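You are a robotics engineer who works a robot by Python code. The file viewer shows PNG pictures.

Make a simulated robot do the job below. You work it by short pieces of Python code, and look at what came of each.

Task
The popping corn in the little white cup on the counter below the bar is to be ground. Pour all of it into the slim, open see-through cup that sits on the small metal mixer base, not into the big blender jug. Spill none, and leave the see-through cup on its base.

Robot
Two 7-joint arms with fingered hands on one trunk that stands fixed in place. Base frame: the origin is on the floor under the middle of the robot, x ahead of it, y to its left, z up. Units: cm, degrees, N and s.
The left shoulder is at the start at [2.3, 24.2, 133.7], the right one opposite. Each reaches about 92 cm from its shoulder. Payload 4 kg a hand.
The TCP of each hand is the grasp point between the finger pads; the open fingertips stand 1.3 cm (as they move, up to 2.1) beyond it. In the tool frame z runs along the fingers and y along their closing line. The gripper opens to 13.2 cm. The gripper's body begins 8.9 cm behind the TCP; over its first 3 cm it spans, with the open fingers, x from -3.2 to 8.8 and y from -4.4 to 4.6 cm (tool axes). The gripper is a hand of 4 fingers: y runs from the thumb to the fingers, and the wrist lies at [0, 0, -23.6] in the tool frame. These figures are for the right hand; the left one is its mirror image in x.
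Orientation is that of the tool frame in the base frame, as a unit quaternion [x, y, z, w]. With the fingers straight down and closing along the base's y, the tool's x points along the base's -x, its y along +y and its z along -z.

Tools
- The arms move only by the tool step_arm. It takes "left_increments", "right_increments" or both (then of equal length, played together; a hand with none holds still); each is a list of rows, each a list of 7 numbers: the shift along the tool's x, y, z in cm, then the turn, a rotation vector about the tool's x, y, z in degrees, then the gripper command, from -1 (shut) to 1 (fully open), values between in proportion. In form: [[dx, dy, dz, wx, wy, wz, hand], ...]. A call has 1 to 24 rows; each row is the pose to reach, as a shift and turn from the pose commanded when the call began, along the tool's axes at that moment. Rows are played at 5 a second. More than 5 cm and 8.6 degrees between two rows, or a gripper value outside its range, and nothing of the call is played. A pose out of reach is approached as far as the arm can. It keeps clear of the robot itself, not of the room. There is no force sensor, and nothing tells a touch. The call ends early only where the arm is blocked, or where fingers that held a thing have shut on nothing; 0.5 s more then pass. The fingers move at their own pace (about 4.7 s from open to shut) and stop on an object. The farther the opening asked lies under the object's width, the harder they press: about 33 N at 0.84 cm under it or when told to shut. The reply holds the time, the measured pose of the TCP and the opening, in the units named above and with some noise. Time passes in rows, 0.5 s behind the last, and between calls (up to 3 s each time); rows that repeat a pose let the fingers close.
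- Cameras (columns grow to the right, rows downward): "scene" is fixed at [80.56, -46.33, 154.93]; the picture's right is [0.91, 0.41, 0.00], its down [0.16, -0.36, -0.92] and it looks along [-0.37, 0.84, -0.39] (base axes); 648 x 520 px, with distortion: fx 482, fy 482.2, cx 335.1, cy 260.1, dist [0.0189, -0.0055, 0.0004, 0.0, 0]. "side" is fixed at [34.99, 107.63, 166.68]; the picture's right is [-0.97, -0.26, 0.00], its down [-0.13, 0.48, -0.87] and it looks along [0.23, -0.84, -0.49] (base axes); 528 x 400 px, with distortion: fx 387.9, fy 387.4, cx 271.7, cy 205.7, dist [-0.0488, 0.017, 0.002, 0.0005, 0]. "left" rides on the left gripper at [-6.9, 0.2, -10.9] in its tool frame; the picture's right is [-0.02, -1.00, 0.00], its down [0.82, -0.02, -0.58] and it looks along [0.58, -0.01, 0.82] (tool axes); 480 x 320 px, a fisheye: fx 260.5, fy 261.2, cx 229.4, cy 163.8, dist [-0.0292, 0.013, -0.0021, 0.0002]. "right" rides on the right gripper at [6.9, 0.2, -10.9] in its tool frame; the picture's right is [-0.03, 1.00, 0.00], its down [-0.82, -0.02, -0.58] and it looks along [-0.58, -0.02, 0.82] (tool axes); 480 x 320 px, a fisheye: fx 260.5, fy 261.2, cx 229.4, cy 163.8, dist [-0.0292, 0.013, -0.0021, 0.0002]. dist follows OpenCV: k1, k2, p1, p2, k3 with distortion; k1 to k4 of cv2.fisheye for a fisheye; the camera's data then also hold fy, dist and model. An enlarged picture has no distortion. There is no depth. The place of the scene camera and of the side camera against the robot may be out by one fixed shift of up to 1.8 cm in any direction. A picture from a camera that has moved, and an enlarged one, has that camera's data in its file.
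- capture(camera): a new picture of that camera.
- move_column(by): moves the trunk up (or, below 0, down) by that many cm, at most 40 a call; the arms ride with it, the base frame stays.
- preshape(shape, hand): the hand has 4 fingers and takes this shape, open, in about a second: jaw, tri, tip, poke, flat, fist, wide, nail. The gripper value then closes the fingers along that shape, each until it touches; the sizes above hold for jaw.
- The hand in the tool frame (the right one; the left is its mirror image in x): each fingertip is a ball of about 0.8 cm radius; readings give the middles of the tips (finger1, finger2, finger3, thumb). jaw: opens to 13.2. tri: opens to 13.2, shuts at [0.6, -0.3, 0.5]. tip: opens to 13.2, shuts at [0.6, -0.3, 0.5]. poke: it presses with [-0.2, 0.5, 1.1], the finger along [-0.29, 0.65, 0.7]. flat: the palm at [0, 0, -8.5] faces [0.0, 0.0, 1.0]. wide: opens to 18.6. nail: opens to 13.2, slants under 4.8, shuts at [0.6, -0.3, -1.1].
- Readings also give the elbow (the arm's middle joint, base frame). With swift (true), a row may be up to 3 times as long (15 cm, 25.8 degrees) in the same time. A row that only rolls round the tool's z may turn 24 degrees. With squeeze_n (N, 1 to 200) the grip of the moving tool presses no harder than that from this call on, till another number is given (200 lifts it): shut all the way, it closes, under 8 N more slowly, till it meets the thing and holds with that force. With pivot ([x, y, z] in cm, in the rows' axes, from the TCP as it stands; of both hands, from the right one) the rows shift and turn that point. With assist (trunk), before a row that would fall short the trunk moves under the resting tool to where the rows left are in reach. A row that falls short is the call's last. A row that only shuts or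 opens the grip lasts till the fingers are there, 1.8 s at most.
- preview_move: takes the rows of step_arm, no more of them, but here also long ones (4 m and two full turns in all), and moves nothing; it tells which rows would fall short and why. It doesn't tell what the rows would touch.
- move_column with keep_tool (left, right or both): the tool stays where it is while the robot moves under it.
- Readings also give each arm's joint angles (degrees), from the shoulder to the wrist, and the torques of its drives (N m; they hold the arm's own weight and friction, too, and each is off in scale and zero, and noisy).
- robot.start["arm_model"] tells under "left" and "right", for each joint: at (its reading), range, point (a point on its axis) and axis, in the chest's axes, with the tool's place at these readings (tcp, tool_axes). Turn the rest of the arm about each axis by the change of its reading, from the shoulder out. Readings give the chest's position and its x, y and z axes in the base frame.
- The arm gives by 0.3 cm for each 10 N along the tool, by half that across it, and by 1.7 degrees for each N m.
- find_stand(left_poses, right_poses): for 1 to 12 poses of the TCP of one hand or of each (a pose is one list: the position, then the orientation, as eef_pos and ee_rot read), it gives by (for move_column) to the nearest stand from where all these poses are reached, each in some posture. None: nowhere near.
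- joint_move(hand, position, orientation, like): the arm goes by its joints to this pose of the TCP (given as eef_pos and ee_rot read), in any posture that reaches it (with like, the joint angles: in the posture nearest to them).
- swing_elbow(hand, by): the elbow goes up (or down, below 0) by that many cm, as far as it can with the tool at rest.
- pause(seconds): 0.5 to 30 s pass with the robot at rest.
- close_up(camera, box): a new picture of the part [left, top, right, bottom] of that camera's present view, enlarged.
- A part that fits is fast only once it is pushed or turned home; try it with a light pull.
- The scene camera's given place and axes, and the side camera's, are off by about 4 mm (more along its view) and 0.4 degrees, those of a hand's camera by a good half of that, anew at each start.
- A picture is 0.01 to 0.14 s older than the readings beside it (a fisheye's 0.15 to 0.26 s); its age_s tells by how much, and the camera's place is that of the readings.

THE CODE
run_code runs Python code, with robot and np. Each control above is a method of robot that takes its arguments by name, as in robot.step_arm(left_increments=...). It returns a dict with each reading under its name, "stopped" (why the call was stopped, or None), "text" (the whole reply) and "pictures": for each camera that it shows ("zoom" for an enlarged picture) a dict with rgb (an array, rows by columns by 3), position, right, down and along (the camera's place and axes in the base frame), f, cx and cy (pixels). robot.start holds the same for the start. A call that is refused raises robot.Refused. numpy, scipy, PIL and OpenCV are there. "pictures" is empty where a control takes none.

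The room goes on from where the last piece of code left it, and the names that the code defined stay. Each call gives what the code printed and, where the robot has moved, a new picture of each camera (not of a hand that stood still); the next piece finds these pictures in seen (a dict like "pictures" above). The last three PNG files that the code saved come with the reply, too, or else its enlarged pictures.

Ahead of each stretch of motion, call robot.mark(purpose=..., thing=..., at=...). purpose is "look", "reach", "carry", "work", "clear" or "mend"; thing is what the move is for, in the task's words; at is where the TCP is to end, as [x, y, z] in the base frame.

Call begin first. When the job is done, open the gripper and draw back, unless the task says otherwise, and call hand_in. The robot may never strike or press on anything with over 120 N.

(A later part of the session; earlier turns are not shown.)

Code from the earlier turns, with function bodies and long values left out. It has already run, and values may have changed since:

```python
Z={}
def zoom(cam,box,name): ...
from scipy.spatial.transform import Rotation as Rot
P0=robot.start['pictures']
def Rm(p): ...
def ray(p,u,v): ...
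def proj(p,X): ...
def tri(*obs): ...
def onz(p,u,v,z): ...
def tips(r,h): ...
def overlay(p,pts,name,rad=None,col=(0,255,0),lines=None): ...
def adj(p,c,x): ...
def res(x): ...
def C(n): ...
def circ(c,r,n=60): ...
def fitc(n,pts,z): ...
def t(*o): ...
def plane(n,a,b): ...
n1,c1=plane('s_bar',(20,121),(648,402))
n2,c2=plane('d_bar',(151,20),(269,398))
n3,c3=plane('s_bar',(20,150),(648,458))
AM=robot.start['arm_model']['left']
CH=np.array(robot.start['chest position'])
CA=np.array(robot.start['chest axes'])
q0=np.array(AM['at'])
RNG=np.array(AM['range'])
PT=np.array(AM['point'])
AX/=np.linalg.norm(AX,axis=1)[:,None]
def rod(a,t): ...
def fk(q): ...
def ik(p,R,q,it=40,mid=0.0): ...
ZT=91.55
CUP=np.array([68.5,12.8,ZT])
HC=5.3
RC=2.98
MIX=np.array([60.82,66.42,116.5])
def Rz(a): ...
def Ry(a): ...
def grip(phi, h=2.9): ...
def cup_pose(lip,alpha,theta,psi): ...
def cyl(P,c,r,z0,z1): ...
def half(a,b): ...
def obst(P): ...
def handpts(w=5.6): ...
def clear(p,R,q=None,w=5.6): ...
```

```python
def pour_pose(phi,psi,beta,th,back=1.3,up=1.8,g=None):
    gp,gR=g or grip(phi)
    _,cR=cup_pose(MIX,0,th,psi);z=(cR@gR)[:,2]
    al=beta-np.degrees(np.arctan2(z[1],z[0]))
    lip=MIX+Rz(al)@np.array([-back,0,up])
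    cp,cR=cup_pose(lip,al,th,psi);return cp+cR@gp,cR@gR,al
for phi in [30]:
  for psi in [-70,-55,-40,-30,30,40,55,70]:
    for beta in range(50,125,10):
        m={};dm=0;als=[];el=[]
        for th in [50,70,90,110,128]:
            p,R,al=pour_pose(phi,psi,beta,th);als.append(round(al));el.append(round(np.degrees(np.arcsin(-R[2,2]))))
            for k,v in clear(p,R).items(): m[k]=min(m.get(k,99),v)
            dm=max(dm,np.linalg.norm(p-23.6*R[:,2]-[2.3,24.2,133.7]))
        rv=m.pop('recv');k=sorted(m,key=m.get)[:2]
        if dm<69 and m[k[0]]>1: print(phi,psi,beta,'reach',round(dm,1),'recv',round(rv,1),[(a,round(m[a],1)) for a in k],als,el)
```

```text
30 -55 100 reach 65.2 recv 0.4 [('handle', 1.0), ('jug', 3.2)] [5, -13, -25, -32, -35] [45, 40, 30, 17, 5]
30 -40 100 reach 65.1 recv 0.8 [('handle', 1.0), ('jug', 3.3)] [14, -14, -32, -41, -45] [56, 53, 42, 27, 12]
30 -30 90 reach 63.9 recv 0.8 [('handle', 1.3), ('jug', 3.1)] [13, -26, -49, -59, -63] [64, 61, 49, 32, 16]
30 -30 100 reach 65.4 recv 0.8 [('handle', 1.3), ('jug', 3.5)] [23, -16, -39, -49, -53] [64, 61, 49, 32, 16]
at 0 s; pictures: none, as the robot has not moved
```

```python
from scipy.spatial.transform import Slerp
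phi=30;psi=-45
for beta in [90,100,110,120]:
  for th in [40,50,60,70,80,90,110,128]:
    p,R,al=pour_pose(phi,psi,beta,th);m=clear(p,R);rv=m.pop('recv');k=sorted(m,key=m.get)[:3]
    print(beta,th,round(al),p.round(1),round(np.linalg.norm(p-23.6*R[:,2]-[2.3,24.2,133.7]),1),round(rv,1),[(a,round(m[a],1)) for a in k])
def rel(p0,R0,p,R,g): return [*map(float,R0.T@(p-p0)),*map(float,np.degrees(Rot.from_matrix(R0.T@R).as_rotvec())),float(g)]
pS=np.array(robot.start['left_eef_pos']);RS=Rot.from_quat(robot.start['left_ee_rot']).as_matrix()
gp,gR=grip(phi)
for yaw in [0,20,40]:
    RG=Rz(yaw)@gR;pG=CUP+Rz(yaw)@gp
    W=[(pG-8*RG[:,2],RG),(pG,RG),(pG+[0,3,12],RG)]
    p,R,_=pour_pose(phi,psi,100,30);W.append((p+[5,-15,3],R))
    for th,b in [(50,112),(70,110),(90,105),(110,100),(128,98)]: W.append(pour_pose(phi,psi,b,th)[:2])
    r=robot.preview_move(left_increments=[rel(pS,RS,p,R,1) for p,R in W]);print(yaw,r['text'])
    q=q0.copy();pa,Ra=pS,RS
    for p,R in W:
        sl=Slerp([0,1],Rot.from_matrix([Ra,R]))
        for s in np.linspace(0,1,21)[1:]: q,e=ik(pa+s*(p-pa),sl(s).as_matrix(),q,mid=.05)
        pa,Ra=p,R;print(q.round(),round(e,3),fk(q)[2][3].round())
```

```text
90 40 14 [ 55.8  64.9 118.8] 59.5 0.5 [('handle', 0.4), ('jug', 1.4), ('base', 8.1)]
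90 50 1 [ 55.8  66.  119.4] 60.2 0.8 [('handle', 0.6), ('jug', 2.5), ('base', 8.7)]
90 60 -12 [ 56.1  67.1 120.1] 60.9 0.9 [('handle', 0.3), ('jug', 3.4), ('bar', 8.4)]
90 70 -23 [ 56.6  67.9 120.7] 61.3 0.9 [('handle', 0.4), ('jug', 3.3), ('bar', 7.4)]
90 80 -32 [ 57.3  68.3 121.2] 61.4 1.0 [('handle', 0.7), ('jug', 3.5), ('bar', 6.9)]
90 90 -39 [ 58.   68.4 121.6] 61.3 1.1 [('handle', 0.9), ('jug', 3.8), ('bar', 6.6)]
90 110 -48 [ 59.1  67.8 122.1] 61.0 1.3 [('handle', 0.7), ('jug', 4.6), ('bar', 6.4)]
90 128 -52 [ 60.   67.  122.2] 61.3 1.3 [('handle', 0.9), ('jug', 5.3), ('bar', 6.2)]
100 40 24 [ 56.2  64.1 118.8] 61.9 0.5 [('handle', 0.9), ('jug', 2.8), ('base', 8.1)]
100 50 11 [ 55.9  65.2 119.4] 62.3 0.8 [('handle', 1.9), ('jug', 3.2), ('base', 8.7)]
100 60 -2 [ 56.   66.3 120.1] 62.8 0.9 [('handle', 1.4), ('jug', 4.3), ('bar', 9.3)]
100 70 -13 [ 56.4  67.1 120.7] 63.3 0.9 [('handle', 1.0), ('jug', 4.9), ('bar', 8.2)]
100 80 -22 [ 57.   67.6 121.2] 63.6 1.0 [('handle', 1.0), ('jug', 5.0), ('bar', 7.4)]
100 90 -29 [ 57.7  67.8 121.6] 63.9 1.1 [('handle', 1.1), ('jug', 5.3), ('bar', 7.0)]
100 110 -38 [ 58.9  67.5 122.1] 64.3 1.3 [('handle', 1.5), ('jug', 5.7), ('bar', 6.5)]
100 128 -42 [ 59.9  66.8 122.2] 65.1 1.3 [('handle', 2.0), ('bar', 6.1), ('jug', 6.1)]
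110 40 34 [ 56.7  63.3 118.8] 64.6 0.5 [('handle', 0.0), ('jug', 3.1), ('base', 8.1)]
110 50 21 [ 56.2  64.3 119.4] 64.7 0.8 [('handle', 2.7), ('jug', 4.1), ('base', 8.7)]
110 60 8 [ 56.1  65.4 120.1] 65.1 0.9 [('handle', 2.8), ('jug', 5.0), ('coil', 8.8)]
110 70 -3 [ 56.4  66.3 120.7] 65.6 0.9 [('handle', 2.0), ('jug', 6.1), ('coil', 8.2)]
110 80 -12 [ 56.9  67.  121.2] 66.1 1.0 [('handle', 1.8), ('jug', 6.2), ('coil', 7.8)]
110 90 -19 [ 57.5  67.3 121.6] 66.7 1.1 [('handle', 1.8), ('jug', 6.1), ('bar', 7.4)]
110 110 -28 [ 58.7  67.2 122.1] 67.8 1.3 [('handle', 2.1), ('jug', 6.4), ('bar', 6.6)]
110 128 -32 [ 59.8  66.7 122.2] 69.0 1.3 [('handle', 2.5), ('bar', 6.0), ('jug', 6.9)]
120 40 44 [ 57.3  62.6 118.8] 67.5 0.5 [('handle', -0.4), ('jug', 3.8), ('base', 8.1)]
120 50 31 [ 56.6  63.6 119.4] 67.3 0.8 [('handle', 1.7), ('jug', 4.2), ('coil', 8.4)]
120 60 18 [ 56.4  64.6 120.1] 67.5 0.9 [('handle', 3.4), ('jug', 5.5), ('coil', 7.7)]
120 70 7 [ 56.4  65.6 120.7] 68.1 0.9 [('handle', 3.0), ('jug', 7.0), ('coil', 7.2)]
120 80 -2 [ 56.8  66.3 121.2] 68.8 1.0 [('handle', 2.7), ('coil', 6.5), ('jug', 6.9)]
120 90 -9 [ 57.4  66.7 121.6] 69.6 1.1 [('handle', 2.6), ('coil', 6.3), ('jug', 7.0)]
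120 110 -18 [ 58.6  66.8 122.1] 71.3 1.3 [('handle', 2.9), ('bar', 6.4), ('coil', 6.6)]
120 128 -22 [ 59.8  66.5 122.2] 73.0 1.3 [('handle', 3.5), ('bar', 5.5), ('coil', 6.8)]
0 left hand would fall short: row 1, 2, 3, 4, 8, 9 (row 1: joint 1, 2 at its end (1 is at the shoulder); short by 11.0 cm and 10.0 degrees; another posture of the arm reaches the last pose; with assist the robot looks for a place from which the rows are in reach)
left fingertips at the last pose, as now bent (base frame): [[66.7, 68.7, 124.9], [64.6, 69.0, 127.8], [52.7, 65.8, 119.6], [54.8, 65.6, 116.7]]
[ -66.  147.   36.  112. -164.   69.   51.] 0.774 [ 31.  42. 143.]
[ -66.  147.   34.  100. -164.   61.   56.] 1.064 [ 31.  42. 143.]
[ -66.  147.   42.  103. -162.   55.   34.] 0.449 [ 32.  42. 144.]
[-66. 147.  52.  57. -96.  99.  -3.] 0.13 [ 32.  42. 144.]
[-66. 142.  36.  46. -85.  90. -42.] 0.001 [ 30.  45. 143.]
[-65. 144.  28.  43. -82.  87. -77.] 0.0 [ 30.  44. 143.]
[-65. 147.  23.  45. -88.  84. -99.] 0.001 [ 31.  43. 143.]
[ -66.  147.   24.   50. -103.   86. -110.] 0.067 [ 31.  43. 143.]
[ -66.  147.   23.   52. -114.   90. -116.] 0.248 [ 31.  43. 143.]
20 left hand would fall short: row 1, 2, 3, 4, 8, 9 (row 1: joint 1, 2 at its end (1 is at the shoulder); short by 17.3 cm and 16.0 degrees; another posture of the arm reaches the last pose; with assist the robot looks for a place from which the rows are in reach)
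left fingertips at the last pose, as now bent (base frame): [[66.7, 68.7, 124.9], [64.6, 69.0, 127.8], [52.7, 65.8, 119.6], [54.8, 65.6, 116.7]]
[ -66.  147.   45.  110. -150.   88.   55.] 1.106 [ 32.  42. 144.]
[ -66.  147.   41.   99. -153.   78.   55.] 1.261 [ 32.  42. 144.]
[ -66.  147.   48.  100. -147.   74.   38.] 0.731 [ 32.  42. 144.]
[-66. 147.  52.  57. -96.  99.  -3.] 0.13 [ 32.  42. 144.]
[-66. 142.  36.  46. -85.  90. -42.] 0.001 [ 30.  45. 143.]
[-65. 144.  28.  43. -82.  87. -77.] 0.0 [ 30.  44. 143.]
[-65. 147.  23.  45. -88.  84. -99.] 0.001 [ 31.  43. 143.]
[ -66.  147.   24.   50. -103.   86. -110.] 0.067 [ 31.  43. 143.]
[ -66.  147.   23.   52. -114.   90. -116.] 0.248 [ 31.  43. 143.]
40 left hand would fall short: row 1, 2, 3, 4, 8, 9 (row 1: joint 1, 2 at its end (1 is at the shoulder); short by 23.5 cm and 24.0 degrees; another posture of the arm reaches the last pose; with assist the robot looks for a place from which the rows are in reach)
left fingertips at the last pose, as now bent (base frame): [[66.7, 68.7, 124.9], [64.6, 69.0, 127.8], [52.7, 65.8, 119.6], [54.8, 65.6, 116.7]]
[ -66.  147.   51.  100. -130.   98.   65.] 1.393 [ 32.  42. 144.]
[ -66.  147.   45.   92. -134.   88.   62.] 1.453 [ 32.  42. 144.]
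[ -66.  147.   52.   93. -132.   89.   46.] 1.003 [ 32.  42. 144.]
[-66. 147.  52.  57. -96.  99.  -3.] 0.13 [ 32.  42. 144.]
[-66. 142.  36.  46. -85.  90. -42.] 0.001 [ 30.  45. 143.]
[-65. 144.  28.  43. -82.  87. -77.] 0.0 [ 30.  44. 143.]
[-65. 147.  23.  45. -88.  84. -99.] 0.001 [ 31.  43. 143.]
[ -66.  147.   24.   50. -103.   86. -110.] 0.067 [ 31.  43. 143.]
[ -66.  147.   23.   52. -114.   90. -116.] 0.248 [ 31.  43. 143.]
at 0 s; pictures: scene, side
```

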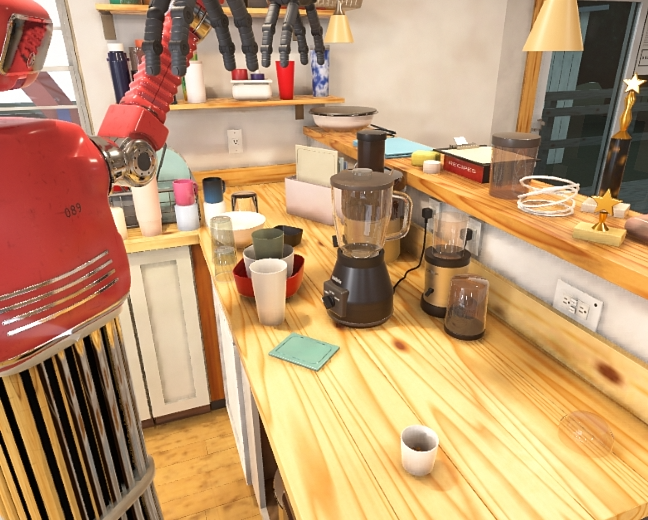

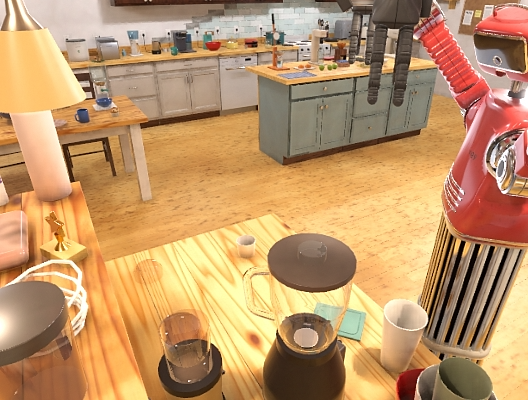

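```python
rng=np.random.default_rng(0)
def route(yaw):
    RG=Rz(yaw)@gR;pG=CUP+Rz(yaw)@gp
    W=[(pG-9*RG[:,2]+[0,0,4],RG),(pG,RG),(pG+[0,3,12],RG)]
    p,R,_=pour_pose(phi,psi,100,30);W.append((p+[7,-15,5],R))
    for th,b in [(50,112),(70,112),(90,108),(110,104),(128,102)]: W.append(pour_pose(phi,psi,b,th)[:2])
    return W
def marg(q): return np.minimum(q-RNG[:,0],RNG[:,1]-q).min()
for yaw in [15]:
    W=route(yaw);sols=[]
    for k in range(150):
        q,e=ik(*W[0],rng.uniform(RNG[:,0],RNG[:,1]),it=60)
        if e<2e-3 and all(np.abs(q-s).max()>14 for s in sols):sols.append(q)
    sols.sort(key=lambda q:(q[5]>0,q[1]))
    print(W[0][0])
    for qs in sols:
        mm=99;dev=0;mk=None
        for s in np.linspace(0,1,25):
            q=q0+s*(qs-q0);p,R,_,_=fk(q);m=clear(p,R,q,13);k=min(m,key=m.get)
            if m[k]<mm:mm=m[k];mk=k
            d=W[0][0]-pS;d/=np.linalg.norm(d);dev=max(dev,np.linalg.norm(np.cross(p-pS,d)))
        q=qs.copy();pa,Ra=W[0];em=0;mg=99
        for p,R in W[1:]:
            sl=Slerp([0,1],Rot.from_matrix([Ra,R]))
            for s in np.linspace(0,1,9)[1:]:
                q,e=ik(pa+s*(p-pa),sl(s).as_matrix(),q,mid=.05);em=max(e,em);mg=min(mg,marg(q))
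            pa,Ra=p,R
        print(qs.round(),'elb',fk(qs)[2][3].round(),'dev',round(dev),mk,round(mm,1),'| end',q.round(),fk(q)[2][3].round(),round(em,2),round(mg))
```

```text
[ 60.55309511  10.67063325 103.2       ]
[ 11. -23. -13. 104. -44. -61. 112.] elb [ 11.  10. 102.] dev 27 jug -10.5 | end [ 63.  20.  -3.  41. -68. -91.  20.] [ 33.  36. 121.] 0.0 1
[ 17.  -6. -27. 104. -36. -74. 128.] elb [ 15.  19. 101.] dev 28 jug -11.5 | end [ 64.  24. -14.  41. -57. -95.  22.] [ 33.  38. 122.] 0.0 2
[ 25.   7. -40. 104. -27. -82. 142.] elb [ 19.  27. 103.] dev 29 jug -11.2 | end [ 65.  26. -21.  41. -50. -97.  23.] [ 33.  39. 122.] 0.01 0
[ 103.    8. -138.  104.   33.  -77. -132.] elb [ 37.  27. 139.] dev 21 jug -8.8 | end [  91.   21. -147.   19.   70.  -94. -172.] [ 36.  35. 131.] 2.41 0
[ 37.  17. -56. 104. -17. -89. 157.] elb [ 24.  32. 107.] dev 30 jug -9.3 | end [ 65.  26. -21.  41. -50. -97.  23.] [ 33.  39. 122.] 0.03 0
[  91.   18. -122.  104.   24.  -85. -147.] elb [ 37.  33. 132.] dev 25 jug -8.5 | end [  91.   21. -147.   19.   70.  -94. -172.] [ 36.  35. 131.] 2.41 0
[ 50.  23. -72. 104.  -6. -91. 172.] elb [ 28.  36. 112.] dev 30 jug -9.0 | end [ 65.  26. -23.  41. -49. -98.  24.] [ 33.  39. 122.] 0.14 0
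[  66.   25.  -92.  104.    6.  -91. -172.] elb [ 33.  37. 120.] dev 29 jug -8.4 | end [  91.   21. -147.   19.   70.  -94. -172.] [ 36.  35. 131.] 2.41 0
[ 11. -23. -13. 104. 136.  61. -68.] elb [ 11.  10. 102.] dev 31 jug -10.5 | end [  64.   13.   15.   41.   94.   84. -162.] [ 34.  33. 121.] 0.0 1
[ 25.   6. -39. 104. 152.  82. -39.] elb [ 19.  26. 102.] dev 29 jug -11.4 | end [  63.   18.    1.   41.  108.   90. -161.] [ 34.  35. 121.] 0.0 0
[ 104.    7. -140.  104. -146.   76.   49.] elb [ 37.  27. 140.] dev 36 jug -10.3 | end [  99.   32. -137.   41. -128.   97. -123.] [ 34.  41. 136.] 0.0 7
[ 38.  18. -57. 104. 164.  89. -22.] elb [ 24.  33. 107.] dev 28 jug -9.3 | end [  63.   18.    1.   41.  108.   90. -161.] [ 34.  35. 121.] 0.01 0
[  80.   23. -109.  104. -164.   89.   22.] elb [ 35.  36. 127.] dev 41 jug -9.7 | end [  98.   33. -133.   41. -131.   98. -124.] [ 33.  42. 136.] 0.0 0
at 0 s; pictures: none, as the robot has not moved
```

```python
from scipy.optimize import minimize
def jpath(qs,n=13):
    o=[]
    for s in np.linspace(0,1,n):
        q=q0+s*(qs-q0);p,R,_,_=fk(q);o.append((p,R,q))
    return o
def ang(A,B): return np.degrees(np.arccos(np.clip((np.trace(A.T@B)-1)/2,-1,1)))
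def cost(qs,tgt,qt,show=False):
    o=jpath(qs,9)
    L=sum(np.linalg.norm(o[i+1][0]-o[i][0]) for i in range(8))+np.linalg.norm(o[-1][0]-tgt[0])
    A=sum(ang(o[i+1][1],o[i][1]) for i in range(8))+ang(o[-1][1],tgt[1])
    sl=Slerp([0,1],Rot.from_matrix([o[-1][1],tgt[1]]))
    cl=[min(clear(*a,13).values()) for a in o[1:]]+[min(clear(o[-1][0]+s*(tgt[0]-o[-1][0]),sl(s).as_matrix(),None,13).values()) for s in(.15,.3,.5)]
    zmin=min(a[0][2] for a in o)
    if show:print('L',round(L),'A',round(A),'clear',round(min(cl),1),'zmin',round(zmin,1))
    return L+.25*A+sum(max(0,8-c)**2 for c in cl)+.03*np.linalg.norm(qs-qt)+max(0,o[-1][0][2]-3-zmin)**2+.3*max(0,134-o[-1][0][2])**2
tgt=route(10)[0];res_={}
for nm,qt in dict(up=[100,12,-135,104,-148,80,45],down=[25,7,-40,104,-27,-82,142],down2=[25,6,-39,104,152,82,-39]).items():
    qt=np.array(qt,float);b=[(lo+12,hi-12) for lo,hi in RNG];b[1]=(0,60)
    if nm=='down': b[5]=(-103,-35);b[6]=(60,160);b[4]=(-90,40)
    if nm=='down2': b[4]=(80,152);b[5]=(35,103)
    if nm=='up': b[5]=(35,110)
    qi,_=ik(np.array([52,30,138.]),tgt[1],qt)
    s=minimize(cost,np.clip(qi,*np.array(b).T),args=(tgt,qt),bounds=b,method='L-BFGS-B',options=dict(maxiter=60,eps=.05))
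    res_[nm]=s.x;print(nm,s.x.round(),round(s.fun));cost(s.x,tgt,qt,True)
    for p,R,q in jpath(s.x,6): print('  ',p.round(),R[:,2].round(2),R[:,0].round(2),fk(q)[2][3].round(),fk(q)[2][5].round())
```

```text
up [158.  60. -90. 132. -49. 110.   1.] 146
L 99 A 125 clear 5.5 zmin 139.9
   [ 33.  40. 152.] [-0. -0. -1.] [-1.  0.  0.] [  5.  47. 161.] [ 33.  40. 176.]
   [ 25.  49. 148.] [ 0.15 -0.22 -0.96] [-0.93 -0.35 -0.07] [ -5.  54. 152.] [ 21.  54. 171.]
   [ 24.  47. 141.] [ 0.2  -0.43 -0.88] [-0.91 -0.41 -0.  ] [ -5.  58. 141.] [ 20.  58. 162.]
   [ 27.  40. 140.] [ 0.16 -0.47 -0.87] [-0.95 -0.31 -0.01] [  3.  60. 136.] [ 23.  51. 160.]
   [ 27.  31. 142.] [ 0.2  -0.26 -0.94] [-0.96 -0.22 -0.14] [ 11.  58. 141.] [ 22.  37. 164.]
   [ 24.  27. 143.] [ 0.39  0.13 -0.91] [-0.88 -0.25 -0.41] [ 10.  53. 152.] [ 15.  23. 164.]
down [ 37.  60. -14. 132.   3. -35.  77.] 174
L 78 A 359 clear 6.6 zmin 147.8
   [ 33.  40. 152.] [-0. -0. -1.] [-1.  0.  0.] [  5.  47. 161.] [ 33.  40. 176.]
   [ 40.  38. 148.] [ 0.34 -0.47 -0.82] [-0.85 -0.52 -0.06] [  3.  53. 154.] [ 32.  49. 167.]
   [ 46.  34. 149.] [ 0.57 -0.75 -0.34] [-0.58 -0.66  0.48] [  2.  58. 145.] [ 32.  52. 157.]
   [ 50.  33. 152.] [ 0.68 -0.71  0.17] [-0.29 -0.05  0.95] [  5.  60. 136.] [ 34.  50. 148.]
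   [ 53.  33. 153.] [ 0.76 -0.46  0.45] [0.06 0.75 0.66] [  9.  59. 127.] [ 35.  43. 142.]
   [ 54.  29. 149.] [ 0.87 -0.24  0.42] [ 0.35  0.92 -0.19] [ 16.  55. 121.] [ 34.  34. 139.]
down2 [ 41.  60. -25. 132. 105. 103. -45.] 210
L 116 A 326 clear 5.8 zmin 149.0
   [ 33.  40. 152.] [-0. -0. -1.] [-1.  0.  0.] [  5.  47. 161.] [ 33.  40. 176.]
   [ 27.  35. 149.] [-0.23 -0.61 -0.76] [-0.97  0.16  0.17] [  2.  54. 154.] [ 32.  50. 167.]
   [ 20.  33. 152.] [-0.52 -0.84 -0.16] [-0.85  0.48  0.21] [  2.  58. 145.] [ 33.  53. 156.]
   [ 17.  38. 157.] [-0.72 -0.51  0.47] [-0.56  0.83  0.03] [  5.  60. 136.] [ 34.  50. 146.]
   [ 21.  47. 158.] [-0.6   0.19  0.78] [-0.12  0.94 -0.33] [ 10.  58. 127.] [ 36.  42. 140.]
   [ 33.  49. 153.] [-0.06  0.72  0.69] [ 0.29  0.67 -0.68] [ 17.  54. 121.] [ 35.  32. 137.]
at 0 s; pictures: none, as the robot has not moved
```

```python
_ob=obst
def obst(P):
    d=_ob(P);d['jug']=np.minimum(cyl(P,[41.9,55.6],7.4,91,127.3),cyl(P,[41.9,55.6],2.8,91,129.2));return d
def selfc(p,R):
    H=handpts(13);P=p+H[:,:3]@R.T
    return float((np.minimum(cyl(P,[0,0],19,100,146),cyl(P,[2,0],14,146,182))-H[:,3]).min())
def cost2(qs,qt):
    return cost(qs,tgt,qt)+sum(max(0,8-selfc(*a[:2]))**2 for a in jpath(qs,5))+.05*np.linalg.norm(qs-qt)
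qt=np.array([100,12,-135,104,-148,80,45.])
b=[(lo+10,hi-10) for lo,hi in RNG];b[1]=(0,68);b[5]=(20,110)
cands=[]
for qi in [[140,30,-100,110,-80,90,10],[150,60,-100,120,-100,60,30],[120,50,-70,125,-100,50,40],[158,20,-90,70,-49,110,1]]:
    s=minimize(cost2,np.array(qi,float),args=(qt,),bounds=b,method='L-BFGS-B',options=dict(maxiter=50,eps=.05))
    cands.append(s.x);print(s.x.round(),round(s.fun));cost(s.x,tgt,qt,True)
    for p,R,q in jpath(s.x,6): print('  ',p.round(),R[:,2].round(2),R[:,0].round(2),fk(q)[2][3].round(),fk(q)[2][5].round())
    sl=Slerp([0,1],Rot.from_matrix([R,tgt[1]]))
    for i,u in enumerate(np.linspace(0,1,21)[1:]):
        q,e=ik(p+u*(tgt[0]-p),sl(u).as_matrix(),q,mid=.05)
        if i%5==4:print('     ->',q.round(),round(e,3),fk(q)[2][3].round())
```

```text
[ 23.  68.  44. 134. -77. 105. -43.] 109
L 70 A 82 clear 7.7 zmin 138.5
   [ 33.  40. 152.] [-0. -0. -1.] [-1.  0.  0.] [  5.  47. 161.] [ 33.  40. 176.]
   [ 32.  43. 148.] [ 0.08 -0.06 -1.  ] [-1.    0.   -0.08] [  3.  53. 155.] [ 30.  44. 171.]
   [ 32.  43. 144.] [ 0.2  -0.11 -0.97] [-0.98  0.01 -0.2 ] [  3.  57. 148.] [ 27.  46. 167.]
   [ 32.  43. 141.] [ 0.36 -0.18 -0.92] [-0.93 -0.01 -0.36] [  3.  59. 140.] [ 23.  47. 163.]
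   [ 32.  41. 139.] [ 0.53 -0.25 -0.81] [-0.84 -0.07 -0.54] [  5.  60. 132.] [ 20.  47. 158.]
   [ 33.  38. 139.] [ 0.7  -0.32 -0.63] [-0.7  -0.17 -0.69] [  9.  58. 124.] [ 16.  46. 154.]
     -> [  15.   72.   22.  144. -103.   86.  -33.] 0.085 [  8.  58. 125.]
     -> [  40.   60.  -31.  144. -141.   89.  -22.] 0.077 [ 17.  54. 121.]
     -> [  57.   47.  -69.  132. -164.   89.   -8.] 0.041 [ 25.  48. 120.]
     -> [  85.   25. -115.  107. -164.   83.   24.] 0.001 [ 35.  37. 129.]
[ 22.  68.  43. 134. -78. 104. -45.] 109
L 70 A 81 clear 7.6 zmin 137.9
   [ 33.  40. 152.] [-0. -0. -1.] [-1.  0.  0.] [  5.  47. 161.] [ 33.  40. 176.]
   [ 32.  43. 148.] [ 0.08 -0.06 -1.  ] [-1.    0.   -0.08] [  3.  53. 155.] [ 30.  44. 171.]
   [ 32.  44. 144.] [ 0.2  -0.11 -0.97] [-0.98  0.01 -0.2 ] [  3.  57. 148.] [ 27.  46. 167.]
   [ 32.  43. 140.] [ 0.35 -0.18 -0.92] [-0.93 -0.   -0.36] [  3.  59. 140.] [ 24.  47. 162.]
   [ 33.  41. 138.] [ 0.53 -0.25 -0.81] [-0.85 -0.05 -0.53] [  5.  60. 132.] [ 21.  47. 158.]
   [ 34.  38. 138.] [ 0.69 -0.33 -0.64] [-0.71 -0.15 -0.69] [  9.  58. 124.] [ 17.  45. 153.]
     -> [  16.   73.   20.  144. -104.   84.  -34.] 0.07 [  8.  58. 125.]
     -> [  41.   59.  -31.  144. -141.   89.  -23.] 0.055 [ 17.  54. 120.]
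     -> [  56.   47.  -69.  131. -164.   88.   -9.] 0.041 [ 25.  48. 120.]
     -> [  85.   25. -115.  107. -164.   83.   24.] 0.001 [ 35.  37. 129.]
[ 23.  68.  41. 134. -78. 104. -44.] 109
L 70 A 81 clear 7.7 zmin 137.6
   [ 33.  40. 152.] [-0. -0. -1.] [-1.  0.  0.] [  5.  47. 161.] [ 33.  40. 176.]
   [ 32.  43. 148.] [ 0.08 -0.06 -1.  ] [-1.    0.   -0.08] [  3.  53. 155.] [ 30.  44. 171.]
   [ 32.  44. 144.] [ 0.19 -0.11 -0.97] [-0.98  0.   -0.19] [  3.  57. 148.] [ 27.  46. 167.]
   [ 32.  43. 140.] [ 0.35 -0.18 -0.92] [-0.94 -0.01 -0.35] [  3.  59. 140.] [ 24.  47. 162.]
   [ 33.  41. 138.] [ 0.52 -0.25 -0.82] [-0.85 -0.06 -0.52] [  6.  60. 132.] [ 21.  47. 157.]
   [ 34.  38. 138.] [ 0.69 -0.33 -0.65] [-0.72 -0.15 -0.68] [  9.  58. 124.] [ 18.  45. 153.]
     -> [  17.   73.   18.  144. -104.   84.  -33.] 0.063 [  8.  58. 125.]
     -> [  41.   59.  -32.  144. -141.   89.  -22.] 0.045 [ 17.  54. 121.]
     -> [  56.   47.  -69.  131. -164.   88.   -9.] 0.039 [ 25.  48. 120.]
     -> [  85.   25. -115.  107. -164.   83.   24.] 0.001 [ 35.  37. 129.]
[147.   0. -83. 105. -40. 110.  -0.] 732
L 131 A 216 clear -6.0 zmin 139.8
   [ 33.  40. 152.] [-0. -0. -1.] [-1.  0.  0.] [  5.  47. 161.] [ 33.  40. 176.]
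   [ 28.  49. 145.] [ 0.15 -0.46 -0.87] [-0.96 -0.29 -0.01] [ -1.  57. 146.] [ 25.  60. 166.]
   [ 33.  42. 140.] [ 0.03 -0.75 -0.66] [-0.99 -0.13  0.11] [  8.  59. 134.] [ 33.  60. 155.]
   [ 36.  25. 144.] [-0.25 -0.66 -0.71] [-0.97  0.22  0.13] [ 24.  52. 135.] [ 42.  40. 160.]
   [ 28.   7. 146.] [-0.21 -0.19 -0.96] [-0.92  0.37  0.13] [ 31.  38. 150.] [ 33.  12. 169.]
   [ 20.  -1. 141.] [ 0.22  0.44 -0.87] [-0.96  0.26 -0.11] [ 21.  21. 163.] [ 15. -11. 161.]
     -> [141.   7. -95. 120. -63.  95.   7.] 0.0 [ 25.  25. 161.]
     -> [ 132.   10. -112.  128.  -92.   84.   19.] 0.0 [ 30.  28. 156.]
     -> [ 119.   12. -128.  124. -125.   79.   33.] 0.0 [ 34.  29. 149.]
     -> [ 102.   13. -137.  107. -154.   75.   45.] 0.0 [ 37.  31. 138.]
at 0 s; pictures: none, as the robot has not moved
```

```python
def jp(qa,qb,n):
    o=[]
    for s in np.linspace(0,1,n):
        q=qa+s*(qb-qa);p,R,_,_=fk(q);o.append((p,R,q))
    return o
def pregrasp(yaw):
    RG=Rz(yaw)@gR;pG=CUP+Rz(yaw)@gp;return pG-8*RG[:,2]+[0,0,3],RG
def cost3(qs,qt,show=False):
    o=jp(q0,qs,7)+jp(qs,qt,9)[1:]
    L=sum(np.linalg.norm(b[0]-a[0]) for a,b in zip(o,o[1:]));A=sum(ang(b[1],a[1]) for a,b in zip(o,o[1:]))
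    cl=[min(clear(*a,13).values()) for a in o[1:-2]]
    if show:
        print('L',round(L),'A',round(A),'clear',round(min(cl),1))
        for p,R,q in o[::2]:print('  ',p.round(),R[:,2].round(2),R[:,0].round(2),fk(q)[2][3].round(),fk(q)[2][5].round())
    return L+.25*A+sum(max(0,8-c)**2 for c in cl)+.15*(np.linalg.norm(qs-qt)+np.linalg.norm(qs-q0))+.3*max(0,138-o[6][0][2])**2
mids={}
for yaw in [0,-15]:
    tgt=pregrasp(yaw);qt,e=ik(*tgt,[95,15,-130,104,-140,70,40]);print('qt',qt.round(),fk(qt)[2][3].round())
    b=[(lo+10,hi-10) for lo,hi in RNG];b[1]=(0,70);b[5]=(20,110);b[3]=(20,128)
    for qi in [[23,68,44,128,-77,105,-43],[70,60,-30,120,-90,80,-20]]:
        s=minimize(cost3,np.array(qi,float),args=(qt,),bounds=b,method='L-BFGS-B',options=dict(maxiter=50,eps=.05))
        print(yaw,s.x.round(),round(s.fun));cost3(s.x,qt,True);mids[yaw]=(s.x,qt)
```

```text
qt [ 103.   17. -143.  108. -164.   65.   46.] [ 36.  33. 139.]
0 [ 17.  59.  45. 128. -67.  98. -48.] 221
L 88 A 158 clear 4.5
   [ 33.  40. 152.] [-0. -0. -1.] [-1.  0.  0.] [  5.  47. 161.] [ 33.  40. 176.]
   [ 33.  43. 144.] [ 0.15 -0.23 -0.96] [-0.99  0.02 -0.16] [  3.  56. 149.] [ 29.  48. 167.]
   [ 33.  40. 139.] [ 0.36 -0.46 -0.81] [-0.92 -0.03 -0.39] [  5.  60. 133.] [ 25.  51. 158.]
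   [ 34.  35. 137.] [ 0.56 -0.65 -0.5 ] [-0.78 -0.21 -0.59] [  9.  56. 118.] [ 21.  51. 149.]
   [ 47.  23. 128.] [ 0.45 -0.65 -0.61] [-0.89 -0.39 -0.24] [ 19.  51. 117.] [ 36.  38. 142.]
   [ 52.   7. 117.] [ 0.42 -0.47 -0.78] [-0.87 -0.44 -0.2 ] [ 29.  44. 121.] [ 42.  18. 136.]
   [ 54.   2. 106.] [ 0.61 -0.17 -0.78] [-0.77 -0.35 -0.53] [ 35.  38. 128.] [ 40.   6. 124.]
   [ 61.  13. 101.] [ 0.86  0.02 -0.51] [-0.51 -0.01 -0.86] [ 36.  33. 139.] [ 41.  13. 114.]
0 [ 91.  70. -36. 105. -65. 110. -29.] 180
L 93 A 141 clear 6.7
   [ 33.  40. 152.] [-0. -0. -1.] [-1.  0.  0.] [  5.  47. 161.] [ 33.  40. 176.]
   [ 28.  51. 146.] [ 0.2  -0.24 -0.95] [-0.93 -0.36 -0.1 ] [ -3.  56. 149.] [ 23.  57. 169.]
   [ 33.  49. 140.] [ 0.28 -0.43 -0.86] [-0.91 -0.41 -0.09] [  3.  60. 137.] [ 26.  59. 160.]
   [ 39.  35. 142.] [ 0.31 -0.43 -0.85] [-0.94 -0.28 -0.21] [ 16.  57. 136.] [ 32.  46. 162.]
   [ 52.  29. 130.] [ 0.34 -0.14 -0.93] [-0.82 -0.53 -0.22] [ 24.  52. 136.] [ 44.  32. 152.]
   [ 59.  22. 119.] [ 0.49  0.15 -0.86] [-0.69 -0.54 -0.49] [ 30.  47. 137.] [ 47.  19. 139.]
   [ 62.  17. 109.] [ 0.72  0.22 -0.65] [-0.58 -0.33 -0.75] [ 34.  40. 138.] [ 45.  12. 125.]
   [ 61.  13. 101.] [ 0.86  0.02 -0.51] [-0.51 -0.01 -0.86] [ 36.  33. 139.] [ 41.  13. 114.]
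qt [  82.   44. -113.  110. -164.   51.    8.] [ 29.  47. 128.]
-15 [ 24.  70.  31. 128. -70.  92. -45.] 194
L 75 A 113 clear 4.2
   [ 33.  40. 152.] [-0. -0. -1.] [-1.  0.  0.] [  5.  47. 161.] [ 33.  40. 176.]
   [ 33.  43. 144.] [ 0.16 -0.17 -0.97] [-0.99 -0.04 -0.16] [  3.  56. 151.] [ 30.  47. 167.]
   [ 35.  40. 139.] [ 0.37 -0.35 -0.86] [-0.93 -0.08 -0.36] [  4.  60. 138.] [ 26.  49. 159.]
   [ 37.  33. 137.] [ 0.56 -0.56 -0.61] [-0.8  -0.17 -0.57] [  9.  58. 125.] [ 23.  46. 152.]
   [ 48.  29. 128.] [ 0.58 -0.48 -0.66] [-0.81 -0.39 -0.43] [ 15.  56. 123.] [ 35.  41. 144.]
   [ 56.  23. 118.] [ 0.61 -0.34 -0.71] [-0.78 -0.44 -0.45] [ 20.  53. 123.] [ 42.  31. 135.]
   [ 59.  17. 107.] [ 0.67 -0.22 -0.71] [-0.74 -0.31 -0.6 ] [ 25.  50. 124.] [ 43.  22. 124.]
   [59. 15. 98.] [ 0.73 -0.18 -0.65] [-0.66  0.02 -0.75] [ 29.  47. 128.] [ 41.  20. 114.]
-15 [109.  70. -51. 128. -71. 110. -24.] 194
L 98 A 104 clear 4.0
   [ 33.  40. 152.] [-0. -0. -1.] [-1.  0.  0.] [  5.  47. 161.] [ 33.  40. 176.]
   [ 26.  50. 144.] [ 0.16 -0.17 -0.97] [-0.94 -0.34 -0.1 ] [ -4.  56. 148.] [ 22.  54. 167.]
   [ 31.  44. 137.] [ 0.26 -0.26 -0.93] [-0.94 -0.31 -0.18] [  3.  60. 136.] [ 24.  50. 159.]
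   [ 35.  30. 140.] [ 0.47 -0.1  -0.87] [-0.88 -0.08 -0.47] [ 15.  57. 140.] [ 23.  33. 161.]
   [ 47.  27. 133.] [ 0.55 -0.07 -0.83] [-0.81 -0.28 -0.51] [ 20.  55. 138.] [ 34.  29. 153.]
   [ 57.  25. 123.] [ 0.64 -0.01 -0.77] [-0.73 -0.32 -0.61] [ 24.  52. 136.] [ 41.  25. 141.]
   [ 61.  21. 111.] [ 0.73 -0.02 -0.69] [-0.68 -0.21 -0.71] [ 27.  50. 132.] [ 44.  22. 128.]
   [59. 15. 98.] [ 0.73 -0.18 -0.65] [-0.66  0.02 -0.75] [ 29.  47. 128.] [ 41.  20. 114.]
at 0 s; pictures: none, as the robot has not moved
```

```python
def sweep(p,R,qs):
    # walk the self-motion both ways within limits
    q,e=ik(p,R,qs,it=80)
    if e>3e-3:return None
    out=[q]
    for sg in(1,-1):
        q=out[0].copy();prev=None
        for k in range(60):
            pp,RR,pts,axs=fk(q);J=np.vstack([np.cross(axs,pp-pts).T/30,axs.T]);n=np.linalg.svd(J)[2][-1]
            n=n*np.sign(n@prev) if prev is not None else n*sg*np.sign(n[2]);prev=n
            qn=q+5*n
            if (np.minimum(qn-RNG[:,0],RNG[:,1]-qn)<-.5).any():break
            q,e=ik(p,R,qn);out.append(q)
    return out
for ph in [30,35]:
  gp,gR=grip(ph);phi=ph
  for yaw in [10,20,30,40]:
    RG=Rz(yaw)@gR;pG=CUP+Rz(yaw)@gp
    for nm,P in [('pre',pregrasp(yaw)[0]),('g',pG),('lift',pG+[0,2,10])]:
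        o=sweep(P,RG,[95,15,-130,90,-140,80,40])
        if o: qb=max(o,key=marg);print(ph,yaw,nm,len(o),qb.round(),round(marg(qb)),fk(qb)[2][3].round())
        else: print(ph,yaw,nm,None)
  for yaw,P in [(45,[69,25,112]),(60,[68,38,119]),(75,[66,50,122]),(90,[63,58,123])]:
        o=sweep(np.array(P,float),Rz(yaw)@gR,[100,15,-130,70,-130,100,0])
        if o: qb=max(o,key=marg);print(ph,yaw,P,len(o),qb.round(),round(marg(qb)),fk(qb)[2][3].round())
        else: print(ph,yaw,P,None)
  for th,b in [(40,108),(50,110),(70,112),(90,110),(110,106),(125,104)]:
        p,R,al=pour_pose(ph,-32,b,th);o=sweep(p,R,[100,25,-130,50,-130,100,-th])
        if o:
            qb=max(o,key=marg);m=clear(p,R);cj=[clear(p,R,q)['jug'] for q in o]
            print(ph,'pour',th,round(al),len(o),qb.round(),round(marg(qb)),fk(qb)[2][3].round(),'handle',round(m['handle'],1),'recv',round(m['recv'],1),'jug',round(min(cj),1),round(max(cj),1))
        else: print(ph,'pour',th,None)
```

```text
30 10 pre 11 [ 100.   13. -138.  104. -155.   74.   44.] 9 [ 37.  30. 137.]
30 10 g 7 [  90.   10. -139.   83. -159.   61.   43.] 5 [ 37.  28. 131.]
30 10 lift 14 [ 102.   17. -137.   95. -153.   63.   36.] 10 [ 37.  33. 138.]
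30 20 pre 15 [  96.    9. -131.   98. -147.   82.   43.] 16 [ 38.  28. 135.]
30 20 g 11 [  86.    7. -134.   77. -152.   69.   40.] 12 [ 37.  27. 129.]
30 20 lift 16 [  99.   14. -131.   90. -146.   72.   35.] 16 [ 37.  31. 136.]
30 30 pre 18 [  91.    5. -125.   88. -142.   89.   41.] 22 [ 38.  25. 132.]
30 30 g 14 [  83.    4. -128.   69. -146.   76.   37.] 18 [ 37.  24. 127.]
30 30 lift 18 [  95.   11. -125.   84. -141.   80.   33.] 22 [ 38.  29. 134.]
30 40 pre 20 [  88.   -1. -122.   76. -135.   94.   40.] 21 [ 38.  21. 130.]
30 40 g 15 [  80.   -1. -126.   59. -140.   80.   36.] 21 [ 37.  21. 125.]
30 40 lift 19 [  91.    7. -120.   75. -138.   88.   33.] 26 [ 38.  26. 132.]
30 45 [69, 25, 112] 22 [  99.   21. -119.   84. -136.   88.   28.] 27 [ 36.  34. 137.]
30 60 [68, 38, 119] 23 [ 108.   30. -123.   81. -128.   91.   25.] 24 [ 33.  40. 141.]
30 75 [66, 50, 122] 22 [ 110.   36. -125.   72. -125.   93.   21.] 22 [ 32.  43. 142.]
30 90 [63, 58, 123] 22 [ 108.   37. -125.   60. -122.   96.   19.] 19 [ 31.  43. 141.]
30 pour 40 46 31 [ 110.   44. -124.   48.  -96.   94.  -24.] 21 [ 29.  47. 141.] handle -0.2 recv 0.6 jug -0.8 3.3
30 pour 50 31 31 [ 111.   45. -124.   45.  -93.   94.  -45.] 21 [ 28.  48. 141.] handle 2.8 recv 0.7 jug 0.1 4.2
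30 pour 70 -3 30 [ 109.   42. -125.   36.  -94.   94.  -91.] 21 [ 29.  46. 141.] handle 1.6 recv 1.0 jug 1.7 6.2
30 pour 90 -27 25 [ 104.   37. -123.   30. -105.   94. -120.] 21 [ 32.  44. 139.] handle 2.0 recv 1.3 jug 2.5 5.9
30 pour 110 -42 21 [ 102.   35. -125.   35. -118.   95. -131.] 20 [ 32.  43. 138.] handle 2.3 recv 1.6 jug 1.1 5.8
30 pour 125 -47 17 [  98.   33. -126.   37. -129.   97. -136.] 18 [ 33.  42. 136.] handle 2.3 recv 1.8 jug 0.5 4.2
35 10 pre 16 [ 100.   17. -132.  104. -150.   70.   36.] 14 [ 37.  33. 137.]
35 10 g 12 [  91.   11. -137.   83. -153.   57.   37.] 10 [ 37.  29. 132.]
35 10 lift 20 [ 100.   21. -129.   94. -148.   62.   25.] 16 [ 36.  35. 137.]
35 20 pre 19 [  95.   13. -126.   97. -144.   80.   36.] 20 [ 37.  30. 135.]
35 20 g 15 [  86.   10. -128.   77. -149.   67.   33.] 15 [ 37.  28. 129.]
35 20 lift 20 [  97.   17. -126.   90. -143.   70.   28.] 21 [ 37.  32. 136.]
35 30 pre 21 [  93.    7. -123.   89. -138.   86.   37.] 24 [ 38.  26. 133.]
35 30 g 16 [  84.    6. -126.   70. -142.   73.   33.] 21 [ 37.  25. 128.]
35 30 lift 21 [  93.   14. -120.   83. -139.   79.   28.] 25 [ 37.  30. 134.]
35 40 pre 21 [  90.    1. -120.   77. -132.   91.   38.] 24 [ 38.  23. 132.]
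35 40 g 17 [  80.    2. -121.   60. -139.   79.   32.] 25 [ 37.  23. 125.]
35 40 lift 21 [  91.    9. -118.   75. -134.   85.   30.] 29 [ 38.  27. 133.]
35 45 [69, 25, 112] 23 [  99.   22. -117.   83. -132.   86.   25.] 29 [ 36.  35. 137.]
35 60 [68, 38, 119] 25 [ 108.   31. -121.   80. -124.   89.   21.] 26 [ 33.  40. 142.]
35 75 [66, 50, 122] 25 [ 110.   37. -122.   71. -121.   92.   18.] 23 [ 31.  43. 142.]
35 90 [63, 58, 123] 23 [ 110.   37. -127.   58. -116.   94.   18.] 20 [ 31.  44. 142.]
35 pour 40 39 32 [ 110.   46. -123.   48.  -94.   93.  -32.] 22 [ 28.  48. 141.] handle 1.0 recv 0.5 jug -0.8 3.4
35 pour 50 21 32 [ 111.   46. -125.   44.  -91.   93.  -56.] 22 [ 28.  48. 141.] handle 3.0 recv 0.6 jug 0.1 4.9
35 pour 70 -13 29 [ 107.   42. -123.   33.  -96.   94. -101.] 21 [ 30.  46. 140.] handle 1.6 recv 0.9 jug 2.1 5.9
35 pour 90 -33 25 [ 103.   36. -125.   28. -107.   94. -124.] 21 [ 32.  43. 139.] handle 2.2 recv 1.2 jug 2.3 6.0
35 pour 110 -45 20 [ 101.   34. -127.   35. -120.   95. -132.] 20 [ 33.  42. 137.] handle 2.4 recv 1.5 jug 0.7 5.0
35 pour 125 -49 16 [  97.   32. -128.   36. -131.   97. -136.] 18 [ 34.  41. 135.] handle 2.3 recv 1.7 jug 0.5 3.8
at 0 s; pictures: none, as the robot has not moved
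```

```python
phi=32;gp,gR=grip(phi);YAW=30
RG=Rz(YAW)@gR;pG=CUP+Rz(YAW)@gp
tgt=(pG-7*RG[:,2]+[0,0,2],RG)
for qs in [[60,68,0,115,-70,105,-35],[75,62,-20,115,-70,100,-25],[85,60,-35,115,-70,100,-15],[70,60,-15,120,-75,100,-20],[55,60,5,122,-72,102,-25]]:
    qs=np.array(qs,float);print(qs)
    o=jp(q0,qs,13);print('  clear',round(min(min(clear(*a,13).values()) for a in o),1),'zmin',min(a[0][2] for a in o).round(1),[a[0].round().tolist() for a in o[::3]],o[-1][1][:,2].round(2),o[-1][1][:,0].round(2))
    p,R,q=o[-1];sl=Slerp([0,1],Rot.from_matrix([R,tgt[1]]));mc=99
    for i,u in enumerate(np.linspace(0,1,21)[1:]):
        pp=p+u*(tgt[0]-p);q,e=ik(pp,sl(u).as_matrix(),q,mid=.05);m=clear(pp,sl(u).as_matrix(),q,13);k=min(m,key=m.get)
        if i%4==3:print('     ->',q.round(),round(e,3),fk(q)[2][3].round(),k,round(m[k],1))
```

```text
[ 60.  68.   0. 115. -70. 105. -35.]
  clear 8.0 zmin 139.9 [[33.0, 40.0, 152.0], [31.0, 47.0, 148.0], [31.0, 48.0, 143.0], [35.0, 44.0, 140.0], [39.0, 35.0, 141.0]] [ 0.47 -0.52 -0.72] [-0.88 -0.23 -0.41]
     -> [ 55.  67. -12. 129. -90.  94. -27.] 0.0 [ 16.  57. 128.] jug 10.4
     -> [  57.   57.  -32.  135. -118.   95.  -16.] 0.0 [ 21.  53. 124.] jug 7.3
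     -> [  58.   44.  -53.  130. -147.  100.   -8.] 0.0 [ 26.  47. 120.] jug 5.0
     -> [  63.   31.  -75.  114. -164.  100.    3.] 0.001 [ 31.  40. 119.] jug 6.2
     -> [  71.   13.  -98.   86. -164.   96.   20.] 0.001 [ 35.  30. 121.] counter 6.2
[ 75.  62. -20. 115. -70. 100. -25.]
  clear 6.1 zmin 138.1 [[33.0, 40.0, 152.0], [30.0, 48.0, 147.0], [33.0, 48.0, 141.0], [38.0, 40.0, 138.0], [41.0, 27.0, 141.0]] [ 0.39 -0.56 -0.73] [-0.92 -0.22 -0.32]
     -> [ 71.  61. -31. 126. -90.  93. -19.] 0.0 [ 21.  54. 130.] jug 8.0
     -> [  70.   53.  -47.  131. -116.   93.   -9.] 0.0 [ 25.  51. 127.] jug 5.0
     -> [  68.   42.  -64.  126. -141.   97.   -1.] 0.0 [ 29.  46. 124.] jug 3.3
     -> [  67.   29.  -79.  111. -160.   99.    7.] 0.0 [ 32.  39. 121.] jug 6.3
     -> [  71.   13.  -98.   86. -164.   96.   20.] 0.001 [ 35.  30. 121.] counter 6.2
[ 85.  60. -35. 115. -70. 100. -15.]
  clear 4.0 zmin 136.1 [[33.0, 40.0, 152.0], [30.0, 49.0, 146.0], [33.0, 49.0, 139.0], [39.0, 39.0, 136.0], [41.0, 24.0, 139.0]] [ 0.31 -0.49 -0.81] [-0.94 -0.28 -0.19]
     -> [ 82.  57. -45. 124. -90.  94. -10.] 0.0 [ 23.  53. 133.] jug 7.1
     -> [  80.   51.  -59.  127. -113.   94.   -1.] 0.0 [ 27.  50. 130.] jug 3.9
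     -> [  77.   40.  -74.  123. -136.   96.    7.] 0.0 [ 31.  45. 128.] jug 2.6
     -> [  74.   28.  -87.  109. -153.   97.   14.] 0.0 [ 34.  38. 125.] jug 6.2
     -> [  71.   13.  -98.   86. -164.   96.   20.] 0.0 [ 35.  30. 121.] counter 6.2
[ 70.  60. -15. 120. -75. 100. -20.]
  clear 5.3 zmin 136.9 [[33.0, 40.0, 152.0], [31.0, 48.0, 146.0], [33.0, 48.0, 140.0], [38.0, 40.0, 137.0], [41.0, 26.0, 140.0]] [ 0.44 -0.54 -0.72] [-0.9  -0.28 -0.34]
     -> [ 67.  58. -28. 129. -95.  95. -14.] 0.0 [ 22.  54. 128.] jug 7.1
     -> [  66.   51.  -45.  132. -120.   95.   -7.] 0.0 [ 25.  50. 126.] jug 4.6
     -> [  66.   41.  -63.  126. -145.   98.   -0.] 0.0 [ 29.  45. 123.] jug 3.7
     -> [  65.   29.  -77.  111. -162.  100.    6.] 0.0 [ 32.  39. 120.] jug 6.8
     -> [  71.   13.  -98.   86. -164.   96.   20.] 0.001 [ 35.  30. 121.] counter 6.2
[ 55.  60.   5. 122. -72. 102. -25.]
  clear 6.6 zmin 138.0 [[33.0, 40.0, 152.0], [31.0, 46.0, 147.0], [32.0, 46.0, 141.0], [36.0, 40.0, 138.0], [39.0, 29.0, 140.0]] [ 0.46 -0.6  -0.65] [-0.88 -0.28 -0.38]
     -> [ 52.  60. -10. 133. -93.  94. -20.] 0.0 [ 19.  55. 125.] jug 8.9
     -> [  55.   52.  -32.  136. -121.   95.  -12.] 0.0 [ 22.  51. 122.] jug 6.8
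     -> [  56.   41.  -53.  130. -149.   99.   -6.] 0.0 [ 27.  46. 119.] jug 5.2
     -> [  63.   30.  -76.  113. -164.   99.    5.] 0.001 [ 31.  40. 119.] jug 6.5
     -> [  71.   13.  -98.   86. -164.   96.   20.] 0.001 [ 35.  30. 121.] counter 6.2
at 0 s; pictures: none, as the robot has not moved
```

```python
tgt=(pG-7*RG[:,2]+[0,0,2.5],RG)
qt,e=ik(*tgt,[98,5,-130,89,-134,84,42]);print(qt.round(),fk(qt)[2][3].round(),tgt[0])
b=[(lo+8,hi-8) for lo,hi in RNG];b[1]=(0,68);b[0]=(75,150)
s=minimize(cost3,np.array([91,68,-36,105,-65,105,-29.]),args=(qt,),bounds=b,method='L-BFGS-B',options=dict(maxiter=50,eps=.05))
qm=s.x;print(qm.round());cost3(qm,qt,True)
for a in (jp(q0,qm,9)+jp(qm,qt,13)):
    m=clear(*a,13);k=sorted(m,key=m.get)[:2];print(a[0].round(),[(x,round(m[x],1)) for x in k])
```

```text
[  95.    3. -131.   86. -136.   83.   43.] [ 38.  24. 134.] [ 62.99176604   9.61981964 100.92439448]
[ 96.  68. -40. 104. -69. 107. -26.]
L 98 A 143 clear 6.6
   [ 33.  40. 152.] [-0. -0. -1.] [-1.  0.  0.] [  5.  47. 161.] [ 33.  40. 176.]
   [ 28.  52. 146.] [ 0.23 -0.24 -0.94] [-0.91 -0.4  -0.12] [ -3.  56. 148.] [ 23.  58. 168.]
   [ 34.  49. 140.] [ 0.32 -0.43 -0.85] [-0.88 -0.46 -0.1 ] [  4.  60. 136.] [ 27.  59. 160.]
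   [ 42.  34. 144.] [ 0.39 -0.41 -0.83] [-0.9  -0.35 -0.25] [ 17.  56. 137.] [ 33.  44. 164.]
   [ 53.  26. 131.] [ 0.26 -0.2  -0.94] [-0.83 -0.54 -0.12] [ 26.  50. 137.] [ 46.  31. 154.]
   [ 58.  19. 118.] [ 0.26  0.12 -0.96] [-0.73 -0.63 -0.28] [ 33.  42. 136.] [ 52.  16. 140.]
   [ 60.  14. 107.] [ 0.44  0.39 -0.81] [-0.62 -0.52 -0.59] [ 37.  33. 135.] [ 50.   5. 126.]
   [ 63.  10. 101.] [ 0.73  0.42 -0.53] [-0.46 -0.26 -0.85] [ 38.  24. 134.] [ 46.  -0. 113.]
[ 33.  40. 152.] [('rhand', 16.4), ('jug', 22.8)]
[ 30.  46. 151.] [('jug', 21.5), ('rhand', 23.6)]
[ 28.  51. 148.] [('jug', 19.3), ('rhand', 28.2)]
[ 28.  53. 145.] [('jug', 15.7), ('handle', 26.9)]
[ 30.  52. 142.] [('jug', 11.5), ('handle', 23.3)]
[ 33.  50. 140.] [('jug', 8.0), ('handle', 19.3)]
[ 37.  46. 140.] [('jug', 6.5), ('handle', 16.6)]
[ 40.  41. 141.] [('jug', 9.0), ('handle', 17.4)]
[ 42.  34. 144.] [('rhand', 12.2), ('jug', 14.0)]
[ 42.  34. 144.] [('rhand', 12.2), ('jug', 14.0)]
[ 46.  32. 140.] [('rhand', 11.4), ('jug', 11.8)]
[ 50.  29. 136.] [('jug', 9.5), ('rhand', 12.1)]
[ 53.  26. 131.] [('jug', 7.9), ('rhand', 11.4)]
[ 55.  23. 127.] [('jug', 6.9), ('rhand', 7.9)]
[ 57.  21. 122.] [('rhand', 6.0), ('jug', 6.6)]
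[ 58.  19. 118.] [('rhand', 7.0), ('jug', 7.0)]
[ 59.  17. 114.] [('jug', 8.1), ('rhand', 10.0)]
[ 60.  15. 110.] [('jug', 9.8), ('rhand', 12.8)]
[ 60.  14. 107.] [('jug', 12.0), ('counter', 12.8)]
[ 61.  13. 104.] [('counter', 10.2), ('jug', 14.5)]
[ 62.  11. 102.] [('counter', 8.1), ('rhand', 14.0)]
[ 63.  10. 101.] [('counter', 6.7), ('rhand', 12.6)]
at 0 s; pictures: none, as the robot has not moved
```

```python
def st(r):
    global LAST
    LAST=r
    print('stopped',r['stopped'],'t',r['time'],'pos',r['left_eef_pos'],'w',r['left_width'],'q',r['left_joint angles'],'elbow',r['left_elbow'],'chest',r['chest position'])
def quat(R): return Rot.from_matrix(R).as_quat().tolist()
robot.mark(purpose='reach',thing='little white cup',at=pG.round(1).tolist())
pm,Rmid,_,_=fk(qm)
r=robot.joint_move(hand='left',position=pm.tolist(),orientation=quat(Rmid),like=qm.tolist());st(r);print(r['text'])
```

```text
stopped None t 2.7 pos [41.66, 34.44, 144.01] w 13.18 q [11.5, 132.8, 6.4, 103.2, -25.1, 67.5, -61.8] elbow [0.89, 50.03, 158.14] chest [0.37, 0.08, 133.39]
time: 2.7
left_eef_pos: [41.66, 34.44, 144.01]
left_ee_rot: [-0.141, 0.945, -0.244, 0.168]
left_width: 13.18
left_shape: jaw
left_fingertips: [[-1.81, 7.53, 0.49], [1.79, 7.36, 0.45], [1.84, -7.38, 0.49], [-1.85, -7.41, 0.47]]
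left_joint angles: [11.5, 132.8, 6.4, 103.2, -25.1, 67.5, -61.8]
left_joint torques: [4.9, 11.06, 5.73, -5.13, 0.23, -0.54, -0.13]
left_elbow: [0.89, 50.03, 158.14]
right_eef_pos: [39.42, 6.07, 152.04]
right_ee_rot: [-0.001, 1.0, 0.0, 0.0]
right_width: 13.18
right_shape: jaw
right_fingertips: [[1.77, 7.38, 0.5], [-1.91, 7.46, 0.54], [-1.77, -7.36, 0.49], [1.73, -7.44, 0.52]]
right_joint angles: [139.6, -3.4, -90.2, 51.8, 133.4, -115.4, -24.6]
right_joint torques: [14.24, 4.77, 4.67, -4.44, -0.04, -0.12, -0.12]
right_elbow: [25.53, -19.06, 160.07]
trunk travel left (down, up): [-56.2, 19.3]
chest position: [0.37, 0.08, 133.39]
chest axes: [[0.9999, -0.0002, -0.0128], [0.0002, 1.0, -0.0001], [0.0128, 0.0001, 0.9999]]
at 3 s; pictures: scene, left, side
```

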